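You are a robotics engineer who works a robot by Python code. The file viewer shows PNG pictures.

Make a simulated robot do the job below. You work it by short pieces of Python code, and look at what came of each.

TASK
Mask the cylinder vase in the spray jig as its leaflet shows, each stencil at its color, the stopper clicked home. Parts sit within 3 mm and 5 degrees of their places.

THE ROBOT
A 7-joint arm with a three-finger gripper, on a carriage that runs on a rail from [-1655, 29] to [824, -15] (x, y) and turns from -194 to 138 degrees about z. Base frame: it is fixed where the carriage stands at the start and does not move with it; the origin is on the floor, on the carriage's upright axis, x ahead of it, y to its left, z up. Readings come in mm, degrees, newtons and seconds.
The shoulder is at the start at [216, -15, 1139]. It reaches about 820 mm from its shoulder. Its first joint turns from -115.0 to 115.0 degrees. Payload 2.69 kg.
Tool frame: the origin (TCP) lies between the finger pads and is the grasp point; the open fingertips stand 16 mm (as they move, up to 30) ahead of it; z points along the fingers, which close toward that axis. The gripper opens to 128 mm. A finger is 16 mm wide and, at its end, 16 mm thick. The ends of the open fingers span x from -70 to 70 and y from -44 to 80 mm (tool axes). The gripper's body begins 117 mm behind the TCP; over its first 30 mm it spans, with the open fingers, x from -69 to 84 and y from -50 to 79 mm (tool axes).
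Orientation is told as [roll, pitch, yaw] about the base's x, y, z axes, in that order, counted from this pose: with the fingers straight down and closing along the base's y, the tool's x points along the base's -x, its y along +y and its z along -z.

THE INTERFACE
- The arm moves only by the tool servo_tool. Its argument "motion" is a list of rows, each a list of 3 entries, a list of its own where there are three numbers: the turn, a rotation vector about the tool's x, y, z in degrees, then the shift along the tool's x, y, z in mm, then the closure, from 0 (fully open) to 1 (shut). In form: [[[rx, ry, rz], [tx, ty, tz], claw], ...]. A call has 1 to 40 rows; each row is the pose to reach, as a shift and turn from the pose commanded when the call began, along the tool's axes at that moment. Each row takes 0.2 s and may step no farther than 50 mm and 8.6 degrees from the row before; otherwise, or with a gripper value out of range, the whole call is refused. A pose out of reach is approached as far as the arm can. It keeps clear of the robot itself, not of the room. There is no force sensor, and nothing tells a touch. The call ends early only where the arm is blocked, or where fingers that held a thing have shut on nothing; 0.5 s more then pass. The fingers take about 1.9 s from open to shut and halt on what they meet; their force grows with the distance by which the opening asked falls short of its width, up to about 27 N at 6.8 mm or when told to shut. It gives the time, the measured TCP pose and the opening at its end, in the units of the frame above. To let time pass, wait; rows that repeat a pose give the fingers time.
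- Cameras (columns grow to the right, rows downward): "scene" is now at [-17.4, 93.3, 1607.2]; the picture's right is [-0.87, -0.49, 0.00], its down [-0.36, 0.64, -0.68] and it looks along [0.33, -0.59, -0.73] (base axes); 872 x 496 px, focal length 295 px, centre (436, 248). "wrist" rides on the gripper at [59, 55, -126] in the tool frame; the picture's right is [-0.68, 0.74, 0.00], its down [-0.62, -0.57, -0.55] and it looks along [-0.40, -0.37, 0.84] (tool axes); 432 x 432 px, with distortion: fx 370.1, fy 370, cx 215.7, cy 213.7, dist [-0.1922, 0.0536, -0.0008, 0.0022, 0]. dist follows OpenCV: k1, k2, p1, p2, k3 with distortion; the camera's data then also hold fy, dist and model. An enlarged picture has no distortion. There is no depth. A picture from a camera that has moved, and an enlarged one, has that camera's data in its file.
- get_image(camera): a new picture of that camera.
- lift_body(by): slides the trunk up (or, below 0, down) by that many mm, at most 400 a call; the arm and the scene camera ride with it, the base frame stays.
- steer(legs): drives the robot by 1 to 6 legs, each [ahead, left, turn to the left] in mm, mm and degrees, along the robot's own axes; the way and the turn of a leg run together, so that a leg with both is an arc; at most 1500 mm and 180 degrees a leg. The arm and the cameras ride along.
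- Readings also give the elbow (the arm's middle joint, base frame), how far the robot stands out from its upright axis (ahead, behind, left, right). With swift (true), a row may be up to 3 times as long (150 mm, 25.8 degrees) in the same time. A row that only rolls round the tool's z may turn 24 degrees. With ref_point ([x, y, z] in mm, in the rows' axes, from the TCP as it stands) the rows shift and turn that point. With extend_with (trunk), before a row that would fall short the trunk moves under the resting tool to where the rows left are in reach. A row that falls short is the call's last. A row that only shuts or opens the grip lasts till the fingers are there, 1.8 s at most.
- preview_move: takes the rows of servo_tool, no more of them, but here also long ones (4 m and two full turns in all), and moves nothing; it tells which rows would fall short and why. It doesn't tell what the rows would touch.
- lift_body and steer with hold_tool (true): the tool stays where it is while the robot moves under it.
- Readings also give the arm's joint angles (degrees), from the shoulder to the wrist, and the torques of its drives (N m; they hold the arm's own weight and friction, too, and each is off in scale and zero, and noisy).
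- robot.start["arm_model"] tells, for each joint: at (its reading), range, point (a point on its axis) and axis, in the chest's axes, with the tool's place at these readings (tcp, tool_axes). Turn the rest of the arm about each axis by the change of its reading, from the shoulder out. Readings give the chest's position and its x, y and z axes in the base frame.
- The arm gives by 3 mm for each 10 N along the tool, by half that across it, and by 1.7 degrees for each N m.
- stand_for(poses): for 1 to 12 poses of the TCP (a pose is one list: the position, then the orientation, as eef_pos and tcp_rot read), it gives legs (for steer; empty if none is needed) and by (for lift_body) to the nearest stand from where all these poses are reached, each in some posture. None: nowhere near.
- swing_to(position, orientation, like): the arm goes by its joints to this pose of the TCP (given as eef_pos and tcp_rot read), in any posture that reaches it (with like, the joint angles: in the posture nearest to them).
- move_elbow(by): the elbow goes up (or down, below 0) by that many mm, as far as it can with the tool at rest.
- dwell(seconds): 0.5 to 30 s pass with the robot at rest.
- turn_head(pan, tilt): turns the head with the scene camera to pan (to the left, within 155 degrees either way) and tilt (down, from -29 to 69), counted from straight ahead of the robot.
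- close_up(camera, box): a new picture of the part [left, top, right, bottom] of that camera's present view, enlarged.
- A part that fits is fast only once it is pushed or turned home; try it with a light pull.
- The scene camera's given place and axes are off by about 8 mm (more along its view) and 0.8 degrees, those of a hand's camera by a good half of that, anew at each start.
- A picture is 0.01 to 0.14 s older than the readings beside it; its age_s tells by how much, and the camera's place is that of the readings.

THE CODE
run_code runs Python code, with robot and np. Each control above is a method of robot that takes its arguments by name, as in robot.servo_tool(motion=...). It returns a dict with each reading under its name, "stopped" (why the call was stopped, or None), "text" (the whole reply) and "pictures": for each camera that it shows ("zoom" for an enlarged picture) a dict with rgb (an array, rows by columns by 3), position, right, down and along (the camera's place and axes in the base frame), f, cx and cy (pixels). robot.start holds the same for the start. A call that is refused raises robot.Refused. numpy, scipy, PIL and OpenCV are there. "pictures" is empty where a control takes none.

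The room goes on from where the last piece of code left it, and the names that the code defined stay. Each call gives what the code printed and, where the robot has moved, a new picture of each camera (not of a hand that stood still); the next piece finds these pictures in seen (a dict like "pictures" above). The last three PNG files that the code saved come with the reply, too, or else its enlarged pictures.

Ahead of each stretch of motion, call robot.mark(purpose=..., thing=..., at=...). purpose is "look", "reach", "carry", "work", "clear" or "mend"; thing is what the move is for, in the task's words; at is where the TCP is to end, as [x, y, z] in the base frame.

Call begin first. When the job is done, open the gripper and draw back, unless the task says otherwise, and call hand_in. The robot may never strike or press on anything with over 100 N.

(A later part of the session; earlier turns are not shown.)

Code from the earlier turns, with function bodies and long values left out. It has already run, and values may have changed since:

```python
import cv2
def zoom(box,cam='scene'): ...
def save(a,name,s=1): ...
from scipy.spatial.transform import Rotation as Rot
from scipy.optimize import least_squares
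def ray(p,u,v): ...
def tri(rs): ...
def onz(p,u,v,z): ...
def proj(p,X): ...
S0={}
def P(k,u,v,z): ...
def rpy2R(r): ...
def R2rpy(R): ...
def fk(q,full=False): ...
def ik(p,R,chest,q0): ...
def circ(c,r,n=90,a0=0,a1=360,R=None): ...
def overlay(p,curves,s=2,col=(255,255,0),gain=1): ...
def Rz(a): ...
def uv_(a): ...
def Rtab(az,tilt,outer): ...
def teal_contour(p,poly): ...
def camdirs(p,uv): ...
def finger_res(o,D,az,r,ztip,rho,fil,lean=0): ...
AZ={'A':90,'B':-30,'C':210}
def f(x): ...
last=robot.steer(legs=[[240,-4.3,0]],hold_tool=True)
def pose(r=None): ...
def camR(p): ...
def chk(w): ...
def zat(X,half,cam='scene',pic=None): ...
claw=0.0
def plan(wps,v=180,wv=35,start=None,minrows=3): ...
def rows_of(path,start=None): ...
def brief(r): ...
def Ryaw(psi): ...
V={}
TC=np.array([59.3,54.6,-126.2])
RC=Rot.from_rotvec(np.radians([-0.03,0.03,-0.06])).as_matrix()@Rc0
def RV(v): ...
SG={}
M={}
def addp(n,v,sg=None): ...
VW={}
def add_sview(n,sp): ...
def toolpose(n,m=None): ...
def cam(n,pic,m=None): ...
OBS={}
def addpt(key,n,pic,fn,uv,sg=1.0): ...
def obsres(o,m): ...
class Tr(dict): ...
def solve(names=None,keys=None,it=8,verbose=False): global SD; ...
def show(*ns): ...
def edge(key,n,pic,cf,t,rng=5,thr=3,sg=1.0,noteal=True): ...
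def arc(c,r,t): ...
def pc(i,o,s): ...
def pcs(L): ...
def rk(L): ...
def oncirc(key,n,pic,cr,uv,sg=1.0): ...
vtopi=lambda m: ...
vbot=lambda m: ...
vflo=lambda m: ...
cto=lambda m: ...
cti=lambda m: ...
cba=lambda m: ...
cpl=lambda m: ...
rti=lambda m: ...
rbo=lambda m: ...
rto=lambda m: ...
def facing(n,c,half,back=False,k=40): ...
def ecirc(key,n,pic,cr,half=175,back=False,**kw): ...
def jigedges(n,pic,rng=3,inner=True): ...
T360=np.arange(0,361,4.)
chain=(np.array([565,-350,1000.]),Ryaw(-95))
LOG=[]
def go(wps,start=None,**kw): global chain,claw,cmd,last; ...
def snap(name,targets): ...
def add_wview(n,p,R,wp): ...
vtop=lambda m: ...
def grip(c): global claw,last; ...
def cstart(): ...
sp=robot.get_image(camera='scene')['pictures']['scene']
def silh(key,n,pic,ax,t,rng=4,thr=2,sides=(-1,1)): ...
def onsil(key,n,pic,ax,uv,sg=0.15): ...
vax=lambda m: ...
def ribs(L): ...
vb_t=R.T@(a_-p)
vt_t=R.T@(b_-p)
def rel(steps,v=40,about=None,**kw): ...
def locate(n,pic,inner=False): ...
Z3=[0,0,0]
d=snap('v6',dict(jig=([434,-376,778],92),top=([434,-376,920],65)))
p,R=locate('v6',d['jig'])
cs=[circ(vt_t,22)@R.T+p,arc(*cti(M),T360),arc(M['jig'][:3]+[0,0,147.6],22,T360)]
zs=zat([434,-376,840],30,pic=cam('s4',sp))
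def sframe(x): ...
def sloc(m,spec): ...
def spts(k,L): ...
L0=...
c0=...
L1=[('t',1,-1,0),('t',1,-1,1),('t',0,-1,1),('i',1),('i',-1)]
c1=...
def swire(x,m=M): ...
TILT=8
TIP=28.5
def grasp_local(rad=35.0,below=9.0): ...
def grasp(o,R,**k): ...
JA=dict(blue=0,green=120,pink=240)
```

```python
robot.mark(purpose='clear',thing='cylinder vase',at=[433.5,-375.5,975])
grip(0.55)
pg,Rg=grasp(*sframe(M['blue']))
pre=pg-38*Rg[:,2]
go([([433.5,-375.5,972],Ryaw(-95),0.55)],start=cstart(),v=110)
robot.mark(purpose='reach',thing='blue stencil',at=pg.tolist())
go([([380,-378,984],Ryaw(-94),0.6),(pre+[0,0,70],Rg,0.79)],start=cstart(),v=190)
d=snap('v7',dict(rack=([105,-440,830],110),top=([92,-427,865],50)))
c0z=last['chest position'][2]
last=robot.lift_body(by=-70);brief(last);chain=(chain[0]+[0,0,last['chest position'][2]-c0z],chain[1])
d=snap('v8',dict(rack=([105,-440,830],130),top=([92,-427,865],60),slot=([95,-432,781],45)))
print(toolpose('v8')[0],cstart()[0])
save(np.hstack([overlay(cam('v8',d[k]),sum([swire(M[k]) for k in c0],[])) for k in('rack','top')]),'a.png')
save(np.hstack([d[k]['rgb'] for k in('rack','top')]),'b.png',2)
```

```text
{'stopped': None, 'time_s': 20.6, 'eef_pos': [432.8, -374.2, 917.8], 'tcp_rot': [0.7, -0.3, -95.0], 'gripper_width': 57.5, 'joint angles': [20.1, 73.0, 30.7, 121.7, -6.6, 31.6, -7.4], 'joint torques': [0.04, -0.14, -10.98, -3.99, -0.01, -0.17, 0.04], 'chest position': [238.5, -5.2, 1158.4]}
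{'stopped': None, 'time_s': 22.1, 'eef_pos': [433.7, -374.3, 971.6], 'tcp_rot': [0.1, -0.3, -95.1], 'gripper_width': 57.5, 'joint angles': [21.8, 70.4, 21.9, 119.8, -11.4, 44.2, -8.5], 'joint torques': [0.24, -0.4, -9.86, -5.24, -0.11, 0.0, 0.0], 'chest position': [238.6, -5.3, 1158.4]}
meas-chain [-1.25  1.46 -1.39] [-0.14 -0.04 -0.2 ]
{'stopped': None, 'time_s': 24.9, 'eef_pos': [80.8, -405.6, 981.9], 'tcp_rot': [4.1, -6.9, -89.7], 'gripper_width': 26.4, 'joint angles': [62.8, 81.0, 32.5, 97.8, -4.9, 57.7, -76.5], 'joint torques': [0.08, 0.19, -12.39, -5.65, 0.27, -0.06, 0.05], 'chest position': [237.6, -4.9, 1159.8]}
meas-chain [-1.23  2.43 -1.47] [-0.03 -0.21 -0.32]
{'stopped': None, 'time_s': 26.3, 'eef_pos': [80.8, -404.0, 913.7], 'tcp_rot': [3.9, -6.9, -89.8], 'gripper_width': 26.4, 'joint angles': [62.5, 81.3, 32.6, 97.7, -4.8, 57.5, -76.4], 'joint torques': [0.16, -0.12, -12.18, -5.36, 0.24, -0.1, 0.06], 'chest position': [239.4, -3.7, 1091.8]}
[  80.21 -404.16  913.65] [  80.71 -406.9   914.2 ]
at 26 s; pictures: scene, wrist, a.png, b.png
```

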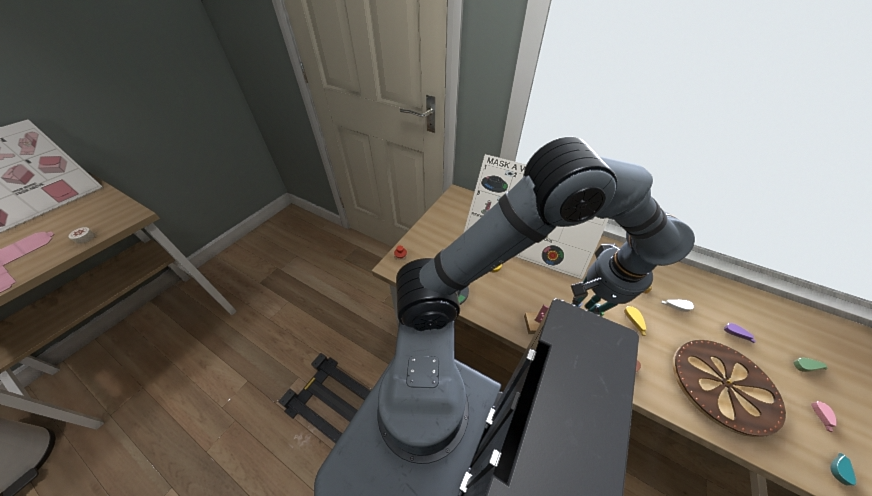

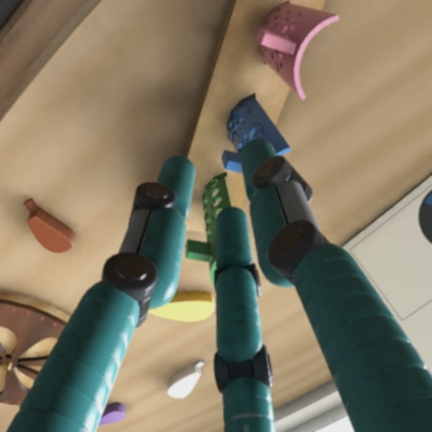

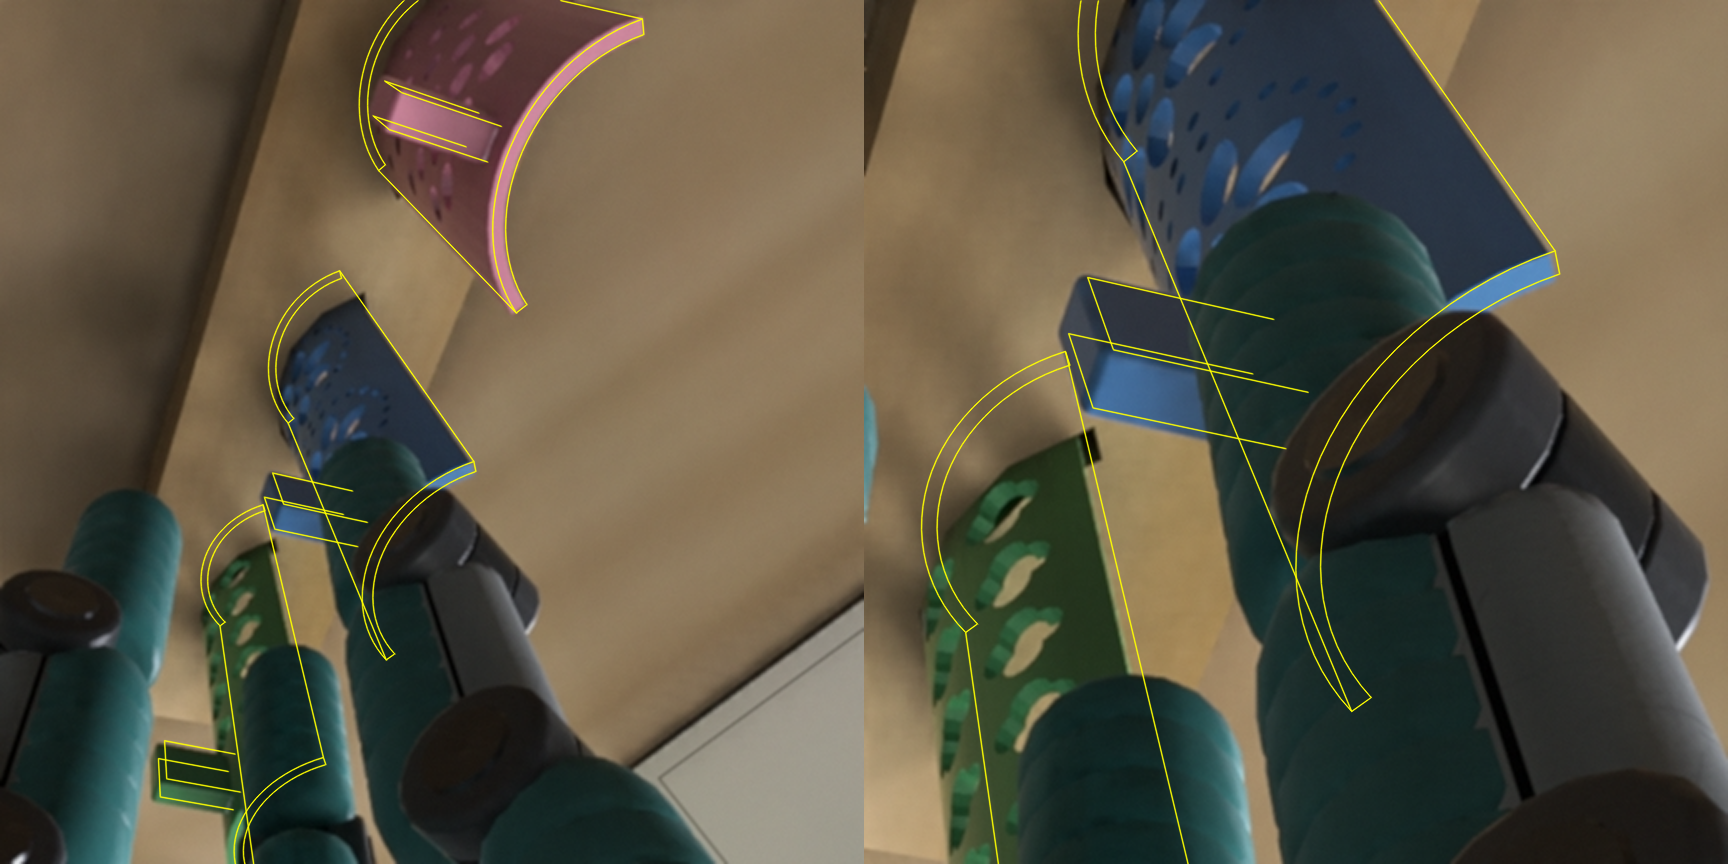

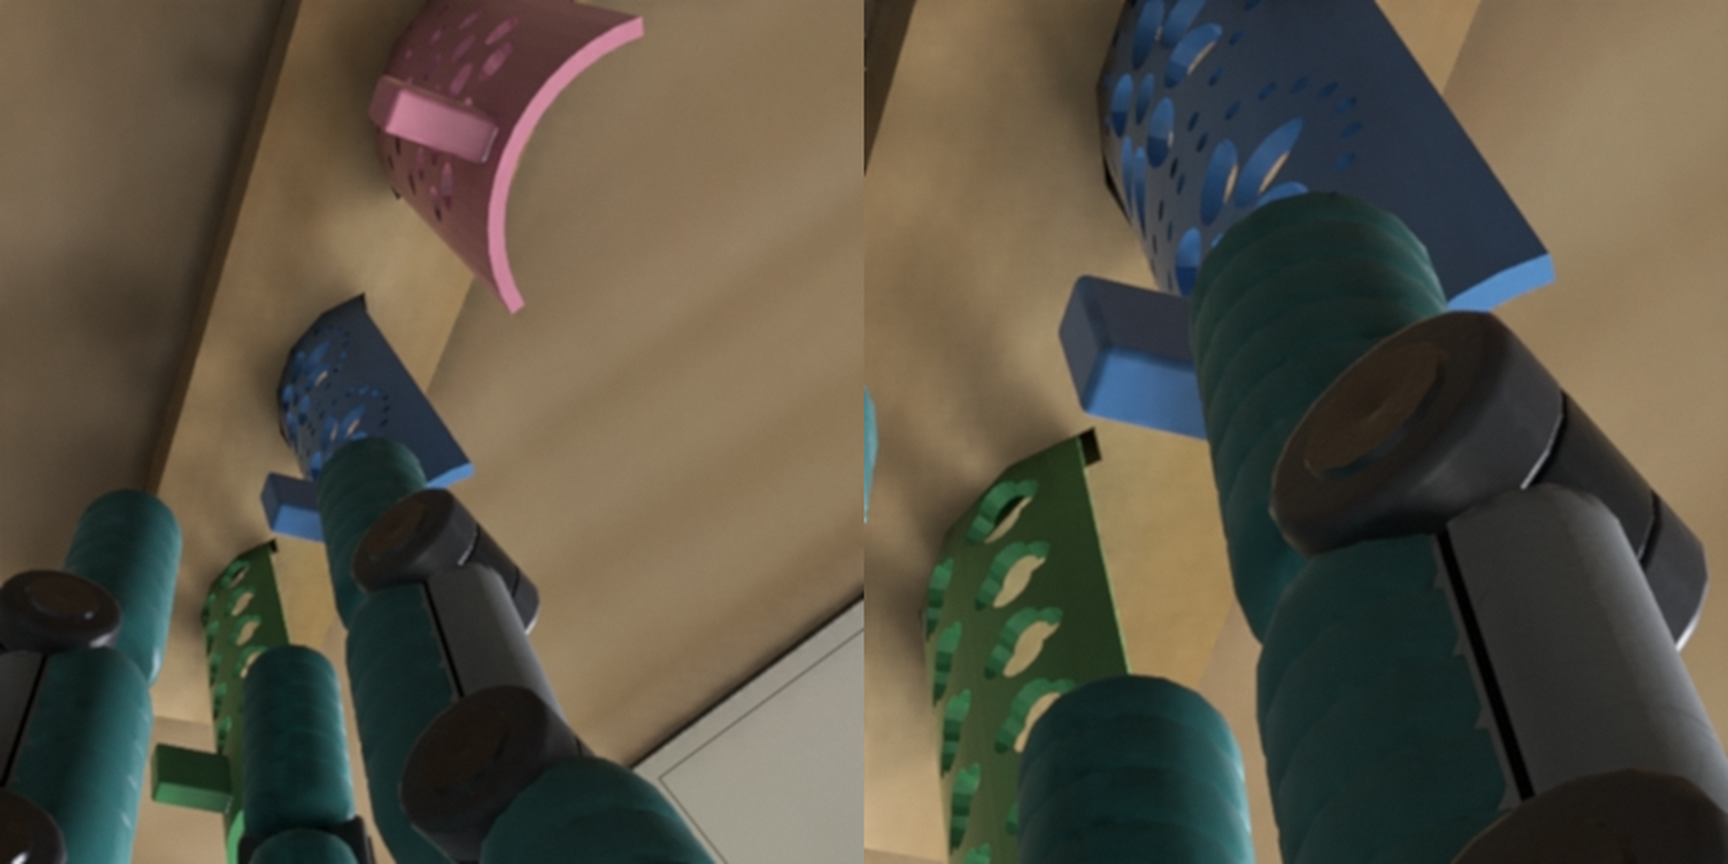

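```python
def finger_hidden(n,X,gw,mar=1.0):
    p,R=toolpose(n);o=R.T@(cam(n,{})['position']-p);Xl=(X-p)@R;D=Xl-o;Ln=np.linalg.norm(D,axis=1);D=D/Ln[:,None]
    r=gw/2+8;sph=[]
    for a in AZ.values():
        u=uv_(a)
        sph+=[(u*r+[0,0,z],8.2) for z in np.arange(25,-55,-3.)]+[(u*(r+8)+[0,0,z],13) for z in(-10,-50)]+[(u*(r+6)+[0,0,z],8) for z in np.arange(-10,-50,-4.)]
        sph+=[(u*(r+8+t*(46-r-8))+[0,0,-50-t*67],10) for t in np.linspace(0,1,16)]
    h=np.zeros(len(X),bool)
    for c,rr in sph:
        t=D@(c-o);h|=(t<Ln)&(np.linalg.norm(np.cross(D,c-o),axis=1)<rr+mar)
    return h
def self_hidden(o,R,cp,X):
    S,T=M['sten'],M['tab'];Xl=(X-o)@R;cl=R.T@(cp-o);D=cl-Xl;D/=np.linalg.norm(D,axis=1)[:,None]
    Q=Xl[:,None]+D[:,None]*np.arange(1.5,140,0.5)[None,:,None];rr=np.hypot(Q[...,0],Q[...,1]);an=np.degrees(np.arctan2(Q[...,1],Q[...,0]))
    sh=(rr>S[0]+.05)&(rr<S[1]-.05)&(abs(an)<S[2])&(Q[...,2]<0)&(Q[...,2]>-S[3])
    tb=(Q[...,0]>S[1]-1)&(Q[...,0]<T[2]-.05)&(abs(Q[...,1])<T[3]-.05)&(Q[...,2]<-T[0])&(Q[...,2]>-T[0]-T[1])
    return (sh|tb).any(1)
def stedges(k,n,pic,gw=None,rng=4,depth=86,bottom=False,frame=None,tag='',top=True,zmin=None):
    frame=frame or (lambda m:sframe(m[k]))
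    o,R=frame(M);cp=cam(n,{})['position'];cl=R.T@(cp-o);S=M['sten'];T=M['tab']
    def add(nm,lf,t):
        def cf(m,t):
            o,R=frame(m);return lf(m,t)@R.T+o
        t=np.array(t,float);X=cf(M,t);ok=~self_hidden(o,R,cp,X)
        if gw is not None: ok&=~finger_hidden(n,X,gw)
        if zmin is not None: ok&=X[:,2]>zmin
        key=f'{k}{tag}.{nm}_{n}';OBS.pop(key,None)
        if ok.sum()>=2: edge(key,n,pic,cf,t[ok],rng=rng,noteal=False)
    def seg(a,b): return lambda m,t:sloc(m,a)+np.outer(t,sloc(m,b)-sloc(m,a))
    if top:
        add('to',lambda m,t:arc([0,0,0],m['sten'][1],t),np.linspace(-53,53,24));add('ti',lambda m,t:arc([0,0,0],m['sten'][0],t),np.linspace(-53,53,24))
    for s_ in(-1,1):
        if top: add(f'te{s_}',seg(('o',s_),('i',s_)),[.35,.5,.65])
        u=uv_(s_*S[2]);tn=s_*uv_(s_*S[2]+90);v=cl-u*S[1]
        io='o' if (v@u>0)!=(v@tn>0) else 'i'
        add(f'side{s_}',lambda m,t,io=io,s_=s_:sloc(m,(io,s_))+np.outer(t,[0,0,-1]),np.linspace(3,depth,24))
        if top:
            add(f'tt{s_}',seg(('t',0,s_,0),('t',1,s_,0)),np.linspace(.12,.88,10))
            if s_*cl[1]>25: add(f'tb{s_}',seg(('t',0,s_,1),('t',1,s_,1)),np.linspace(.12,.88,10))
            if (s_*cl[1]>3)!=(cl[0]>T[2]): add(f'tv{s_}',seg(('t',1,s_,0),('t',1,s_,1)),np.linspace(.2,.8,6))
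    if top: add('tend',seg(('t',1,-1,0),('t',1,1,0)),np.linspace(.25,.75,4))
    if bottom:
        t=np.linspace(-53,53,36);f_=np.array([(cl-uv_(a)*S[1])@uv_(a) for a in t])
        if (f_>3).sum()>2: add('bo',lambda m,t:arc([0,0,-m['sten'][3]],m['sten'][1],t),t[f_>3])
        if (f_<-3).sum()>2: add('bi',lambda m,t:arc([0,0,-m['sten'][3]],m['sten'][0],t),t[f_<-3])
def dots(n,pic,curves=(),s=2,gain=1):
    im=overlay(cam(n,pic),curves,s,gain=gain)
    for o in OBS.values():
        if o.get('pic') is pic:
            for u in o['uv']: cv2.circle(im,tuple(np.round(u*s-.5).astype(int)),2,(255,0,0),-1)
    return im
d['pink']=zat([150,-397,865],58,'wrist',cam('v8',d['w']));d['green']=zat([35,-455,835],60,'wrist',cam('v8',d['w']))
for k in c0: OBS[k+'_s0']['sg']=2;OBS[k+'_v1']['sg']=1.5
M['tab'][:]=[7,13,40.6,2.7]
for rng in (4,2.5):
    stedges('blue','v8',d['top'],26.4,rng);stedges('pink','v8',d['pink'],26.4,rng);stedges('green','v8',d['green'],26.4,rng)
    stedges('blue','v7',V['v7']['top'],26.4,rng);stedges('pink','v7',V['v7']['rack'],26.4,rng/2)
    for k in c0: stedges(k,'s0',S0['rack'],None,2)
    solve()
show('sten','tab','pink','blue','green','rack','jig','wm','d_v8','d_v7')
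save(np.hstack([dots('v8',d[k]) for k in('top','pink')]),'a.png')
save(np.hstack([dots('v8',d['green']),dots('v7',V['v7']['rack'])]),'b.png')
# fingertip extent at this opening
zf=d['rack'];o=TC+M['wm'][:3];Rc=RV(M['wm'][3:])@RC
tp={'B':[(130,489),(181,530),(75,515),(165,500)],'A':[(372,437),(316,490),(415,462)],'C':[(285,645),(245,675),(336,675)]}
s=least_squares(lambda x:np.concatenate([finger_res(o,camdirs(zf,np.array(tp[k])/2)@Rc.T,AZ[k],x[0],x[1],*M['fing'][2:]) for k in tp]),[21,28]);print(s.x,s.fun,M['fing'])
```

```text
sten [ 22.21  24.45  56.98 110.  ] +- [ 0.11  0.11  0.32 20.  ]
tab [ 7.46 12.99 39.58  2.72] +- [0.16 0.11 0.16 0.02]
pink [ 159.32 -411.67  869.85   -1.72   -1.    120.76] +- [0.38 0.39 0.99 0.19 0.1  0.1 ]
blue [ 104.44 -448.32  869.57    0.72   -0.32  119.6 ] +- [0.42 0.43 1.01 0.29 0.11 0.15]
green [  46.38 -477.75  869.83   -1.38   -1.46  120.72] +- [0.48 0.49 1.01 0.24 0.1  0.19]
rack [ 172.86 -356.35  759.44  210.35  209.73   55.8    21.66] +- [0.45 0.43 1.01 0.12 0.47 0.42 0.43]
jig [ 433.68 -375.62  772.02   30.26] +- [0.25 0.28 0.97 0.05]
wm [ 2.14 -0.69  0.98 -0.09  0.44  0.28] +- [0.22 0.2  0.92 0.05 0.06 0.04]
d_v8 [ 0.31 -0.34 -1.09  0.   -0.06 -0.05] +- [0.38 0.34 0.35 0.07 0.06 0.06]
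d_v7 [-0.01  0.34  1.13 -0.05  0.14  0.19] +- [0.39 0.36 0.42 0.08 0.07 0.07]
[21.23 29.61] [-0.04  0.33  0.61  0.53 -0.17 -0.14 -0.29 -0.14 -0.23 -0.06] [71.99 15.99  7.9   2.45  0.02]
at 26 s; pictures: a.png, b.png
```

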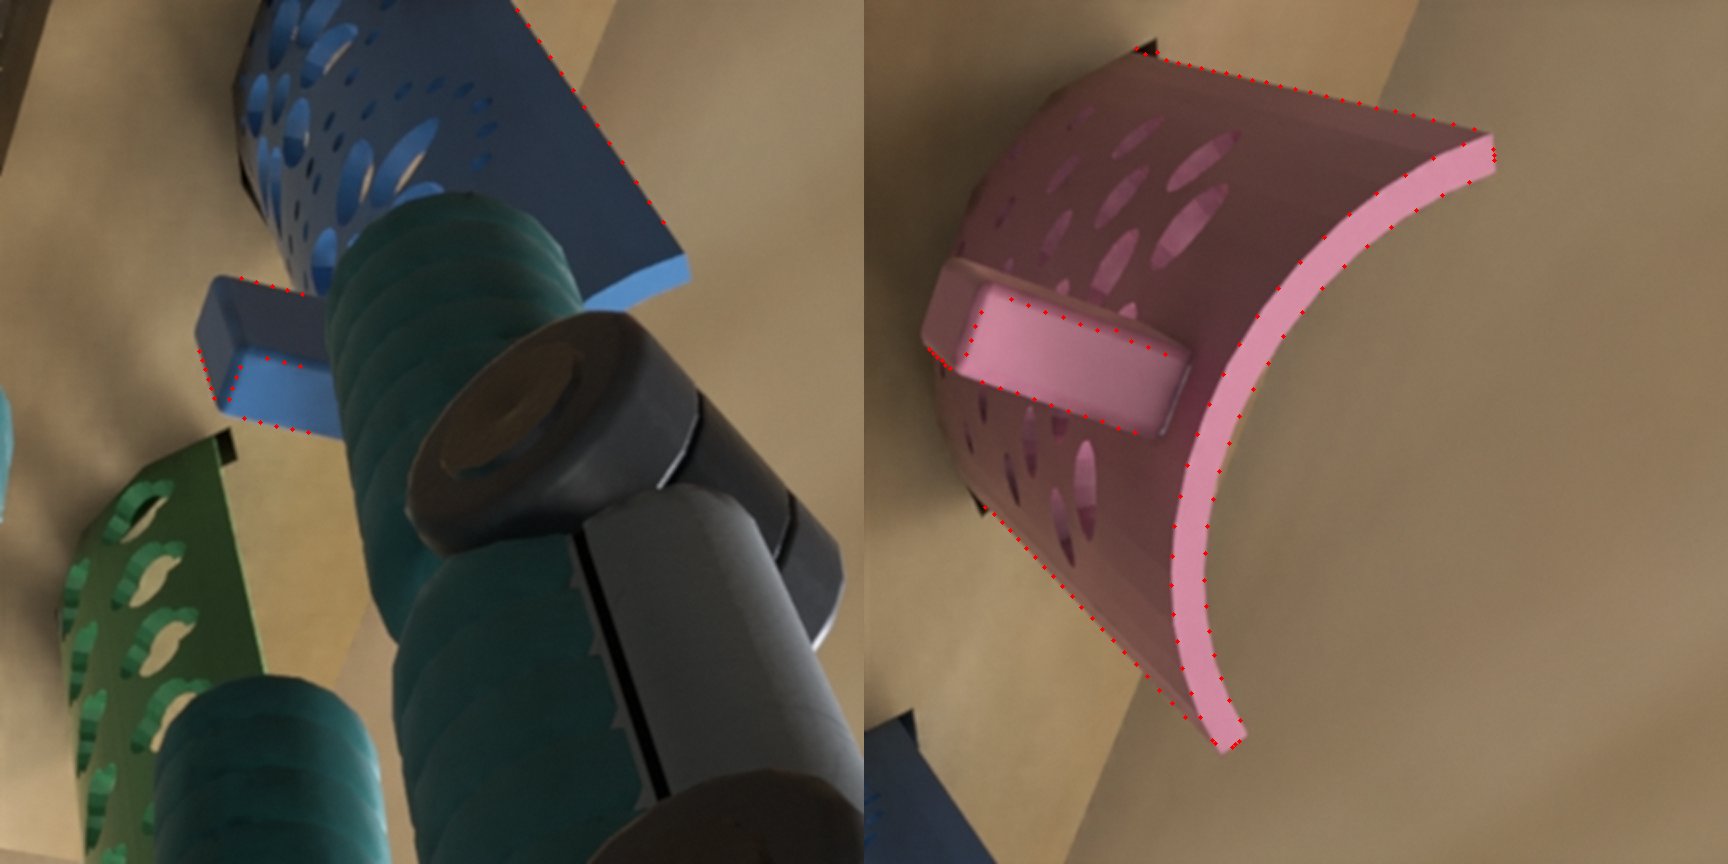

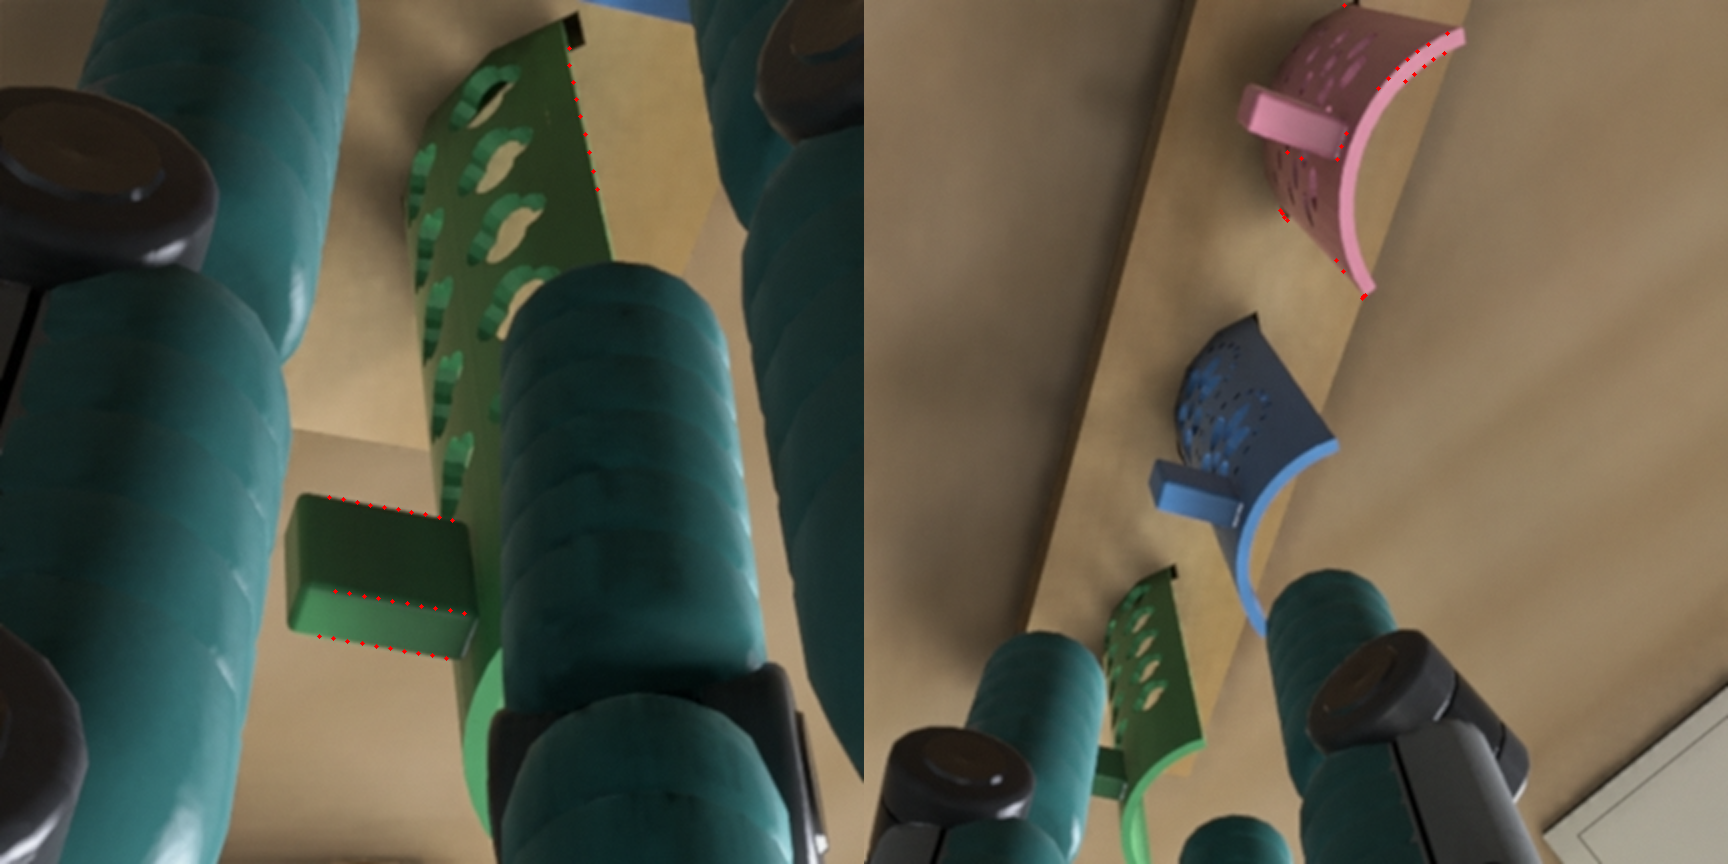

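```python
for k in [k for k in OBS if k.endswith('_v7')]: OBS.pop(k)
SG['d_v7'][:]=[2,2,2,.3,.3,.3]
z7=V['v7']['rack']
addpt('pink_v7','v7',z7,spts('pink',[('o',-1),('i',-1),('i',1),('t',1,1,0)]),(np.array([(1463,28),(1465,43),(1376,290),(1247,130)])-[864,0])/2)
addpt('blue_v7','v7',z7,spts('blue',[('o',-1),('i',-1),('t',1,1,0),('t',1,-1,1)]),(np.array([(1335,439),(1339,450),(1157,510),(1157,460)])-[864,0])/2)
addpt('blue_v8','v8',d['top'],spts('blue',[('o',-1),('i',-1)]),np.array([(686,254),(691,278)])/2)
solve();show('d_v7')
for rng in (3,2.5):
    stedges('blue','v8',d['top'],26.4,rng);stedges('pink','v8',d['pink'],26.4,rng+1);stedges('green','v8',d['green'],26.4,rng+1)
    stedges('blue','v7',V['v7']['top'],26.4,rng+1);stedges('pink','v7',z7,26.4,rng*.7);stedges('green','v7',z7,26.4,rng*.7)
    for k in c0: stedges(k,'s0',S0['rack'],None,2)
    solve()
show('sten','tab','pink','blue','green','rack','jig','wm','d_v8','d_v7')
save(np.hstack([dots('v7',V['v7']['top'],swire(M['blue'])),dots('v8',d['top'],swire(M['blue']))]),'a.png')
save(np.hstack([dots('v8',d['pink'],swire(M['pink'])),dots('v8',d['green'],swire(M['green']))]),'b.png')
for n in('v7','v8'): print(V[n]['p'],VW[n][1],toolpose(n)[0],R2rpy(toolpose(n)[1]),V[n]['w']['age_s'],V[n]['r']['chest axes'])
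```

```text
d_v7 [-1.33  0.32 -1.02  0.03  0.07 -0.05] +- [0.73 0.73 0.83 0.28 0.27 0.19]
sten [ 22.38  24.7   56.34 110.  ] +- [ 0.1   0.09  0.25 20.  ]
tab [ 6.95 13.07 40.07  2.71] +- [0.14 0.11 0.14 0.02]
pink [ 159.49 -411.91  870.24   -2.02   -1.01  120.76] +- [0.44 0.42 1.   0.18 0.1  0.09]
blue [ 105.16 -448.68  869.28    0.67    0.07  120.63] +- [0.5  0.45 1.01 0.25 0.09 0.13]
green [  46.52 -477.94  870.3    -1.45   -1.4   120.73] +- [0.57 0.51 1.01 0.21 0.1  0.17]
rack [ 172.75 -356.41  759.56  210.4   209.87   55.8    21.68] +- [0.51 0.45 1.02 0.12 0.49 0.42 0.43]
jig [ 433.65 -375.58  772.05   30.27] +- [0.26 0.28 0.99 0.05]
wm [ 2.11 -0.65  1.02 -0.08  0.44  0.3 ] +- [0.22 0.2  0.92 0.05 0.06 0.04]
d_v8 [ 0.32 -0.29 -0.31 -0.04  0.01  0.03] +- [0.46 0.38 0.38 0.07 0.06 0.06]
d_v7 [-1.39  0.42 -0.7   0.02  0.06  0.02] +- [0.5  0.52 0.43 0.17 0.1  0.07]
[  80.8 -405.6  981.9] [  82.06 -405.09  983.17] [  80.67 -404.67  982.47] [  3.98  -6.89 -89.6 ] 0.079 [[1.0, 0.0016, 0.0], [-0.0016, 1.0, -0.0001], [0.0, 0.0001, 1.0]]
[  80.8 -404.   913.7] [  80.21 -404.16  913.65] [  80.53 -404.46  913.34] [  3.87  -6.98 -89.7 ] 0.085 [[1.0, 0.0016, 0.0001], [-0.0016, 1.0, 0.0], [-0.0001, 0.0, 1.0]]
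at 26 s; pictures: a.png, b.png
```

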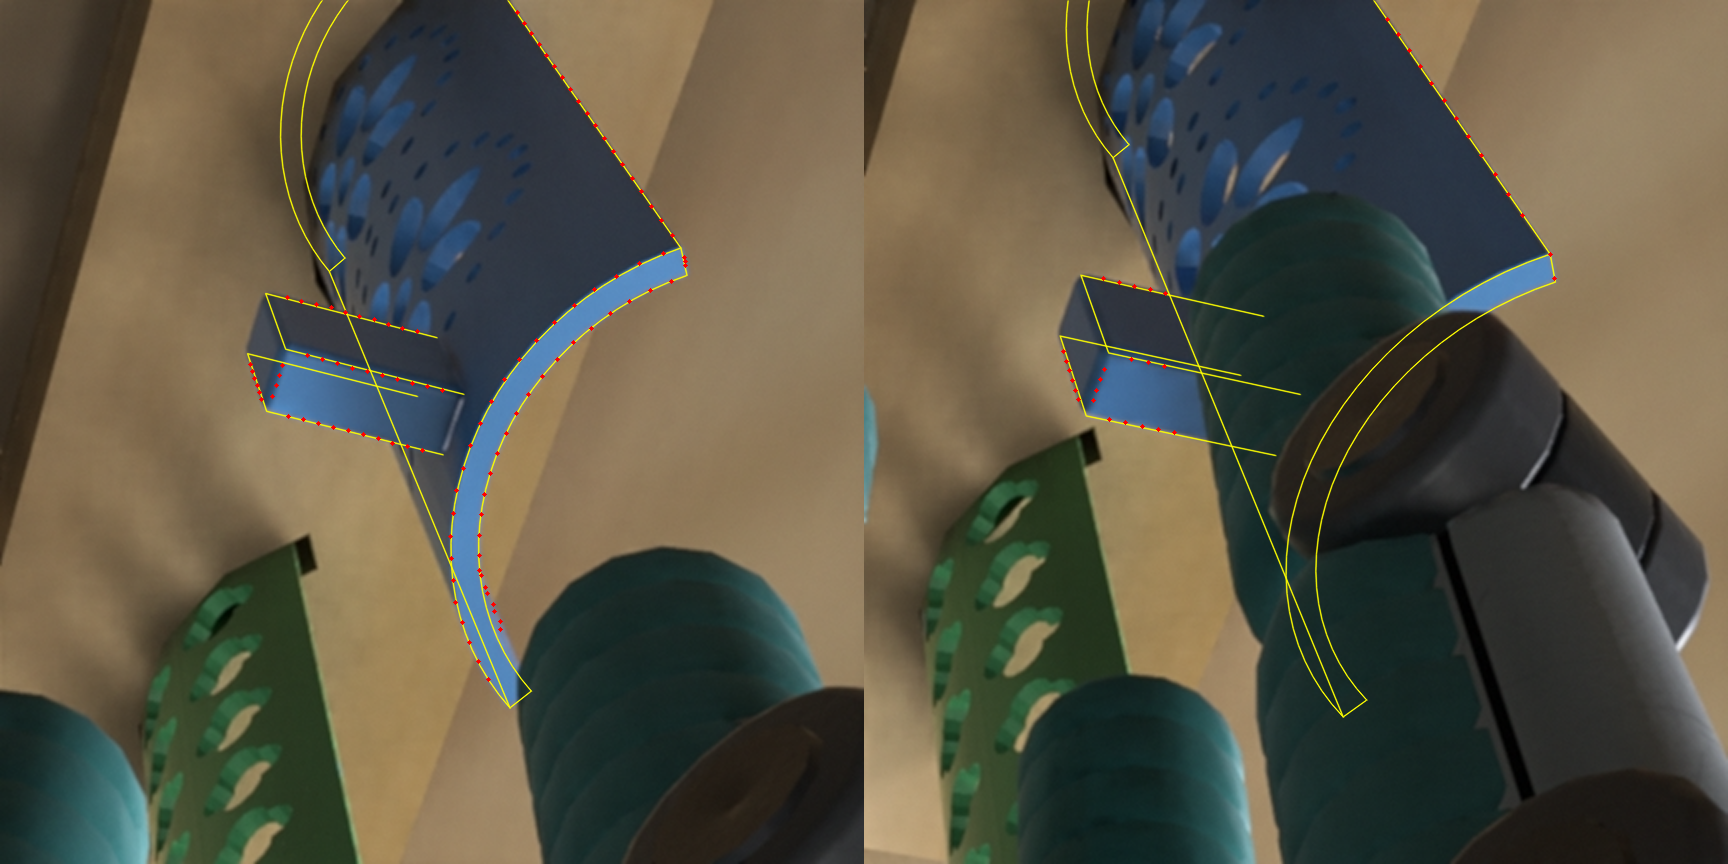

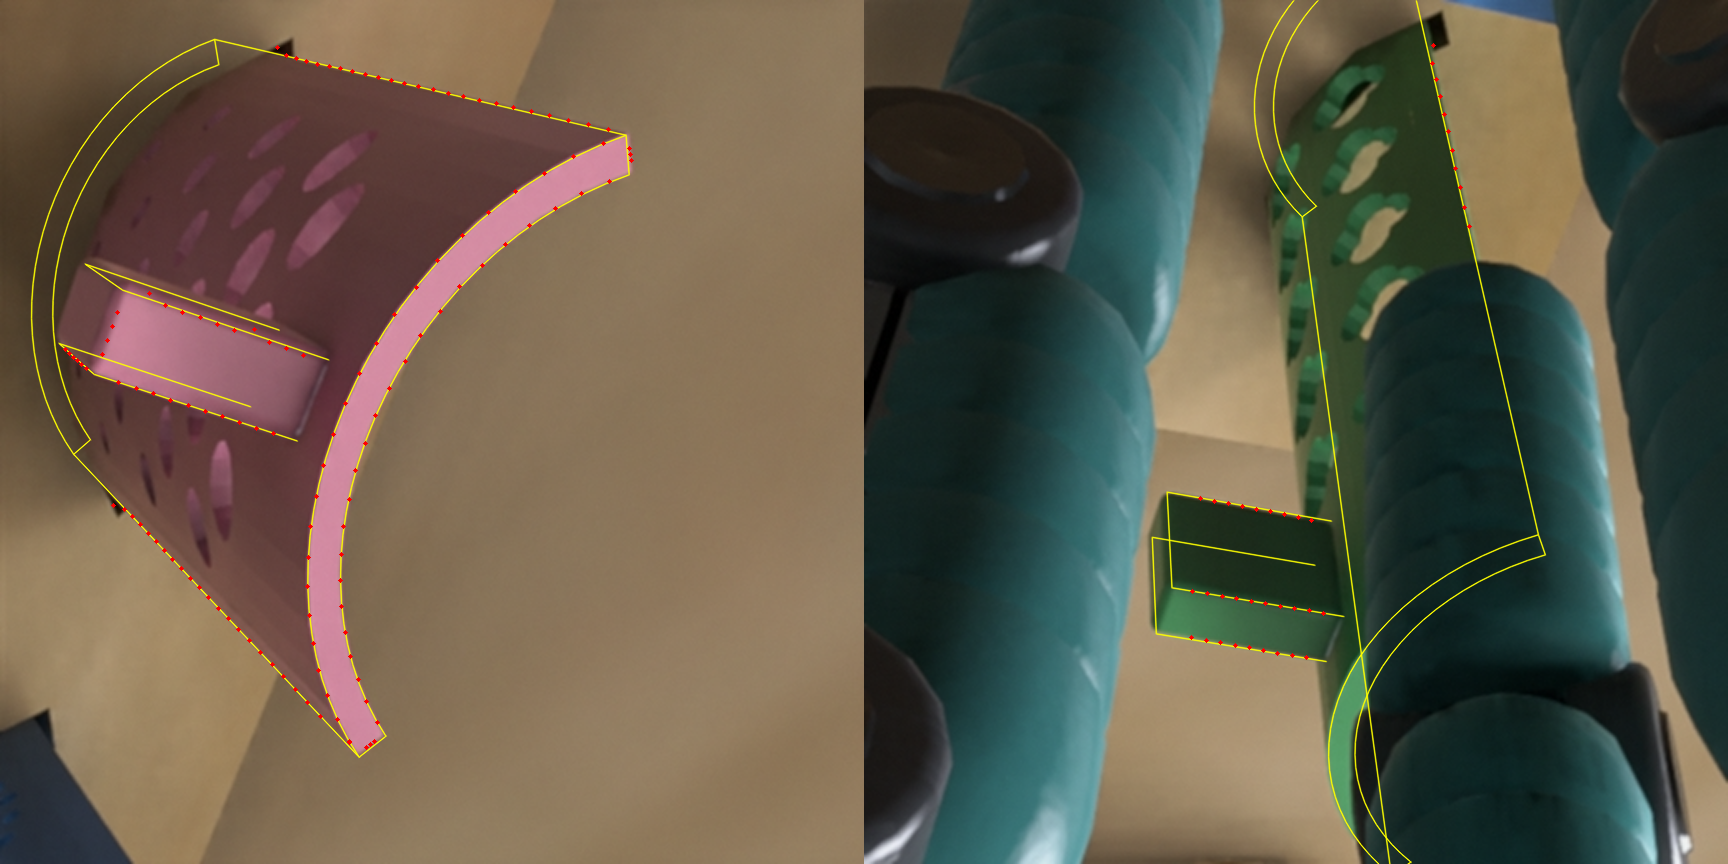

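```python
for n in V: print(n,toolpose(n)[0]-V[n]['p'],toolpose(n)[0]-(2*VW[n][1]-V[n]['p']))
def add_wview(n,p,R,wp):
    R2=camR(wp)@RC.T; Rm=Rot.from_matrix([R,R2]).mean().as_matrix()
    VW[n]=('w',0.72*p+0.28*(wp['position']-Rm@TC),Rm);addp('d_'+n,np.zeros(6),[.55]*3+[.09]*3)
TIP=27.5
pg,Rg=grasp(*sframe(M['blue']),rad=34.8,below=9.5)
robot.mark(purpose='reach',thing='blue stencil',at=pg.tolist())
go([(pg,Rg,0.83)],start=toolpose('v8'),v=55)
d=snap('v9',dict(top=([90,-425,845],85),pink=([150,-397,850],70)))
for rng in (6,3):
    stedges('blue','v9',d['top'],last['gripper_width'],rng);stedges('pink','v9',d['pink'],last['gripper_width'],rng);solve(['d_v9'])
def inst(k,n,**kw):
    o,R=sframe(M[k]);p,Rt=toolpose(n);pl,Rl=grasp_local(**kw)
    e=R.T@(p+Rt@[0,0,18]-o)-(pl+Rl@[0,0,18]);print('grip error (radial,side,up)',e,'rot',Rot.from_matrix(R.T@Rt@Rl.T).as_rotvec(degrees=True));return R@e
e=inst('blue','v9',rad=34.8,below=9.5);show('d_v9')
save(np.hstack([dots('v9',d['top'],swire(M['blue'])),dots('v9',d['pink'],swire(M['pink']))]),'a.png')
```

```text
v1 [-0.35  0.27 -0.07] [ 0.08 -0.64 -0.57]
v2 [-0.19  0.89  0.36] [ 0.9  -0.66 -0.74]
v3 [-0.43  0.32  0.75] [-0.52 -0.26 -0.31]
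v4 [ 0.6  -0.08  0.52] [0.1  0.15 0.3 ]
v5 [ 0.91 -0.04  0.62] [-0.18 -0.16 -0.09]
v6 [-0.31 -0.04  0.77] [-0.69 -0.39 -0.47]
v7 [-0.13  0.93  0.57] [-2.65 -0.09 -1.97]
v8 [-0.27 -0.46 -0.36] [ 0.9  -0.13 -0.26]
{'stopped': None, 'time_s': 27.9, 'eef_pos': [83.7, -412.8, 871.2], 'tcp_rot': [4.3, -6.1, -89.7], 'gripper_width': 23.3, 'joint angles': [61.3, 81.2, 38.7, 97.5, -2.7, 51.2, -74.2], 'joint torques': [0.73, -0.26, -12.74, -5.68, 0.21, -0.1, -0.03], 'chest position': [239.6, -3.6, 1091.7]}
meas-chain [-0.93  2.11 -4.05] [ 0.05 -0.33 -0.41]
grip error (radial,side,up) [-0.02 -0.67 -0.51] rot [-0.32  0.05 -0.09]
d_v9 [-0.05  1.37  1.02  0.02  0.07 -0.08] +- [0.03 0.07 0.11 0.07 0.05 0.04]
at 28 s; pictures: scene, wrist, a.png
```

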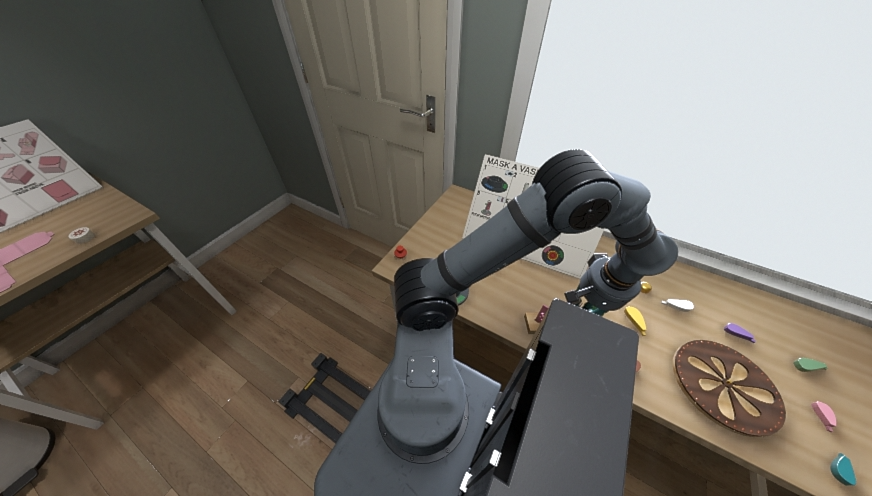

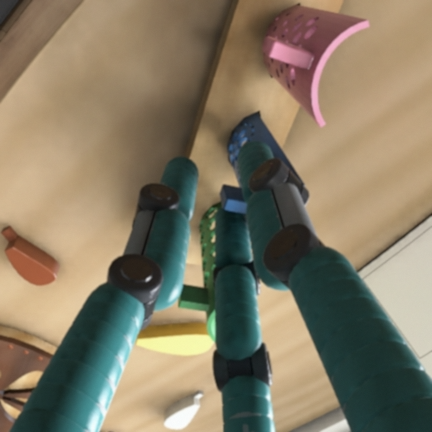

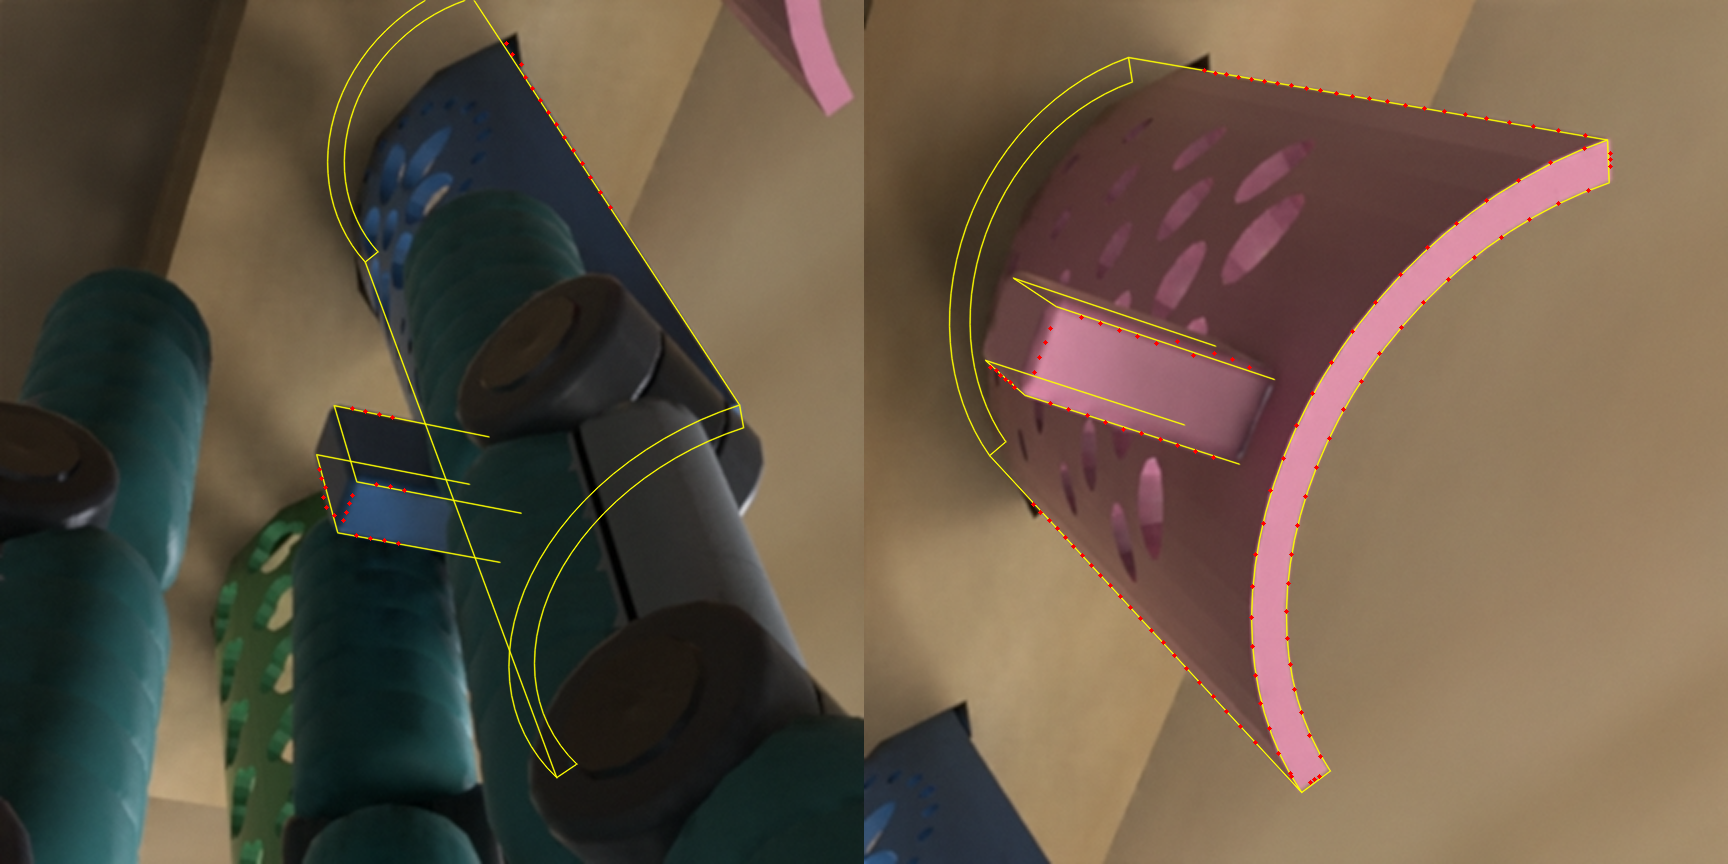

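```python
solve()
grip(0.975)
d=snap('v10',dict(top=([90,-425,845],85),pink=([150,-397,850],70)))
for rng in (6,3):
    stedges('pink','v10',d['pink'],last['gripper_width'],rng);solve(['d_v10'])
print(toolpose('v9')[0],toolpose('v10')[0])
save(np.hstack([dots('v10',d['top'],swire(M['blue'])),dots('v10',d['top'],gain=1.5)]),'a.png')
```

```text
{'stopped': None, 'time_s': 28.9, 'eef_pos': [83.4, -412.9, 871.1], 'tcp_rot': [4.2, -6.1, -89.2], 'gripper_width': 8.6, 'joint angles': [61.4, 81.1, 38.7, 97.5, -2.7, 51.3, -74.7], 'joint torques': [0.47, -0.04, -12.95, -5.46, 0.13, 0.04, 0.05], 'chest position': [239.4, -3.7, 1091.7]}
[  83.58 -411.64  872.36] [  82.88 -411.88  871.67]
at 29 s; pictures: scene, wrist, a.png
```

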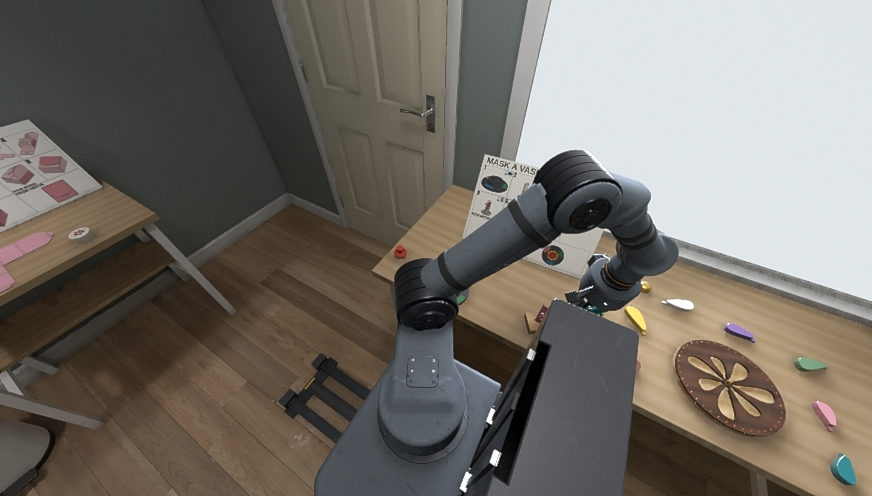

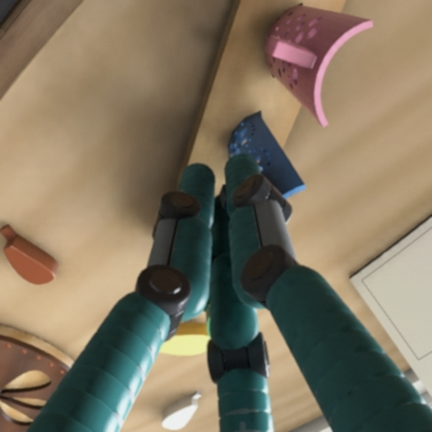

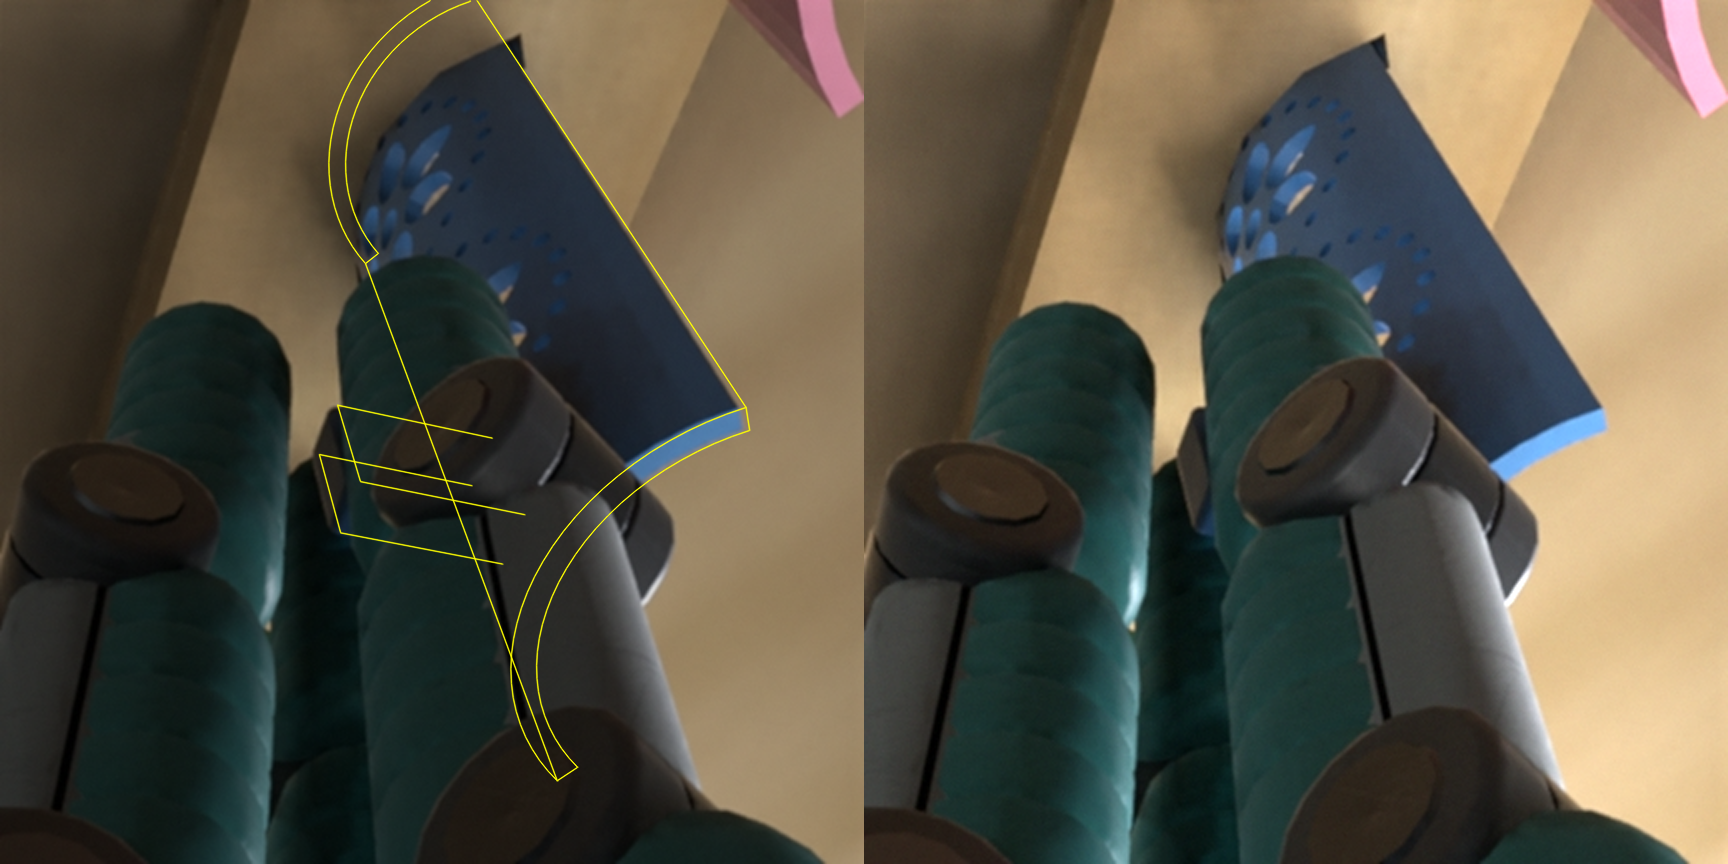

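```python
LOG[:]=LOG[-1:]
robot.mark(purpose='carry',thing='blue stencil',at=grasp(M['jig'][:3]+[0,0,113],Rz(M['jig'][3]))[0].tolist())
rel([([0,-0.1,42],Z3,claw)],v=45)
p,R=toolpose('v10');o,Rb=sframe(M['blue'])
HN={}
def hand_init(k,n):
    p,R=toolpose(n);o,Rb=sframe(M[k]);HN[k]=(R.T@(o-p),R.T@Rb);addp('h_'+k,np.zeros(6),[1,.7,1,.7,2,1])
PV=np.array([35,0,-13.5])
def hlocal(k,m=M):
    o,Rb=HN[k];h=m['h_'+k];Rh=RV(h[3:]);return o+Rb@(h[:3]+PV-Rh@PV),Rb@Rh
def hframe(k,n):
    def f(m):
        p,R=toolpose(n,m);o,Rb=hlocal(k,m);return p+R@o,R@Rb
    return f
hand_init('blue','v10')
d=snap('v11',dict(top=([92,-425,872],72),pink=([150,-397,850],66),bot=([97,-428,808],40)))
for rng in (8,3):
    stedges('pink','v11',d['pink'],last['gripper_width'],rng);solve(['d_v11'])
save(np.hstack([dots('v11',d[k],swire(hframe('blue','v11')(M)),gain=1.3) for k in('top','bot')]),'a.png')
```

```text
{'stopped': None, 'time_s': 30.6, 'eef_pos': [83.5, -412.2, 914.2], 'tcp_rot': [4.2, -6.2, -89.2], 'gripper_width': 8.6, 'joint angles': [63.2, 79.3, 33.1, 96.3, -6.2, 59.3, -75.4], 'joint torques': [0.65, -0.52, -12.2, -6.23, 0.11, 0.09, 0.02], 'chest position': [239.4, -3.7, 1091.7]}
meas-chain [-1.38  2.77 -3.05] [-0.05 -0.23  0.08]
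at 31 s; pictures: scene, wrist, a.png
```

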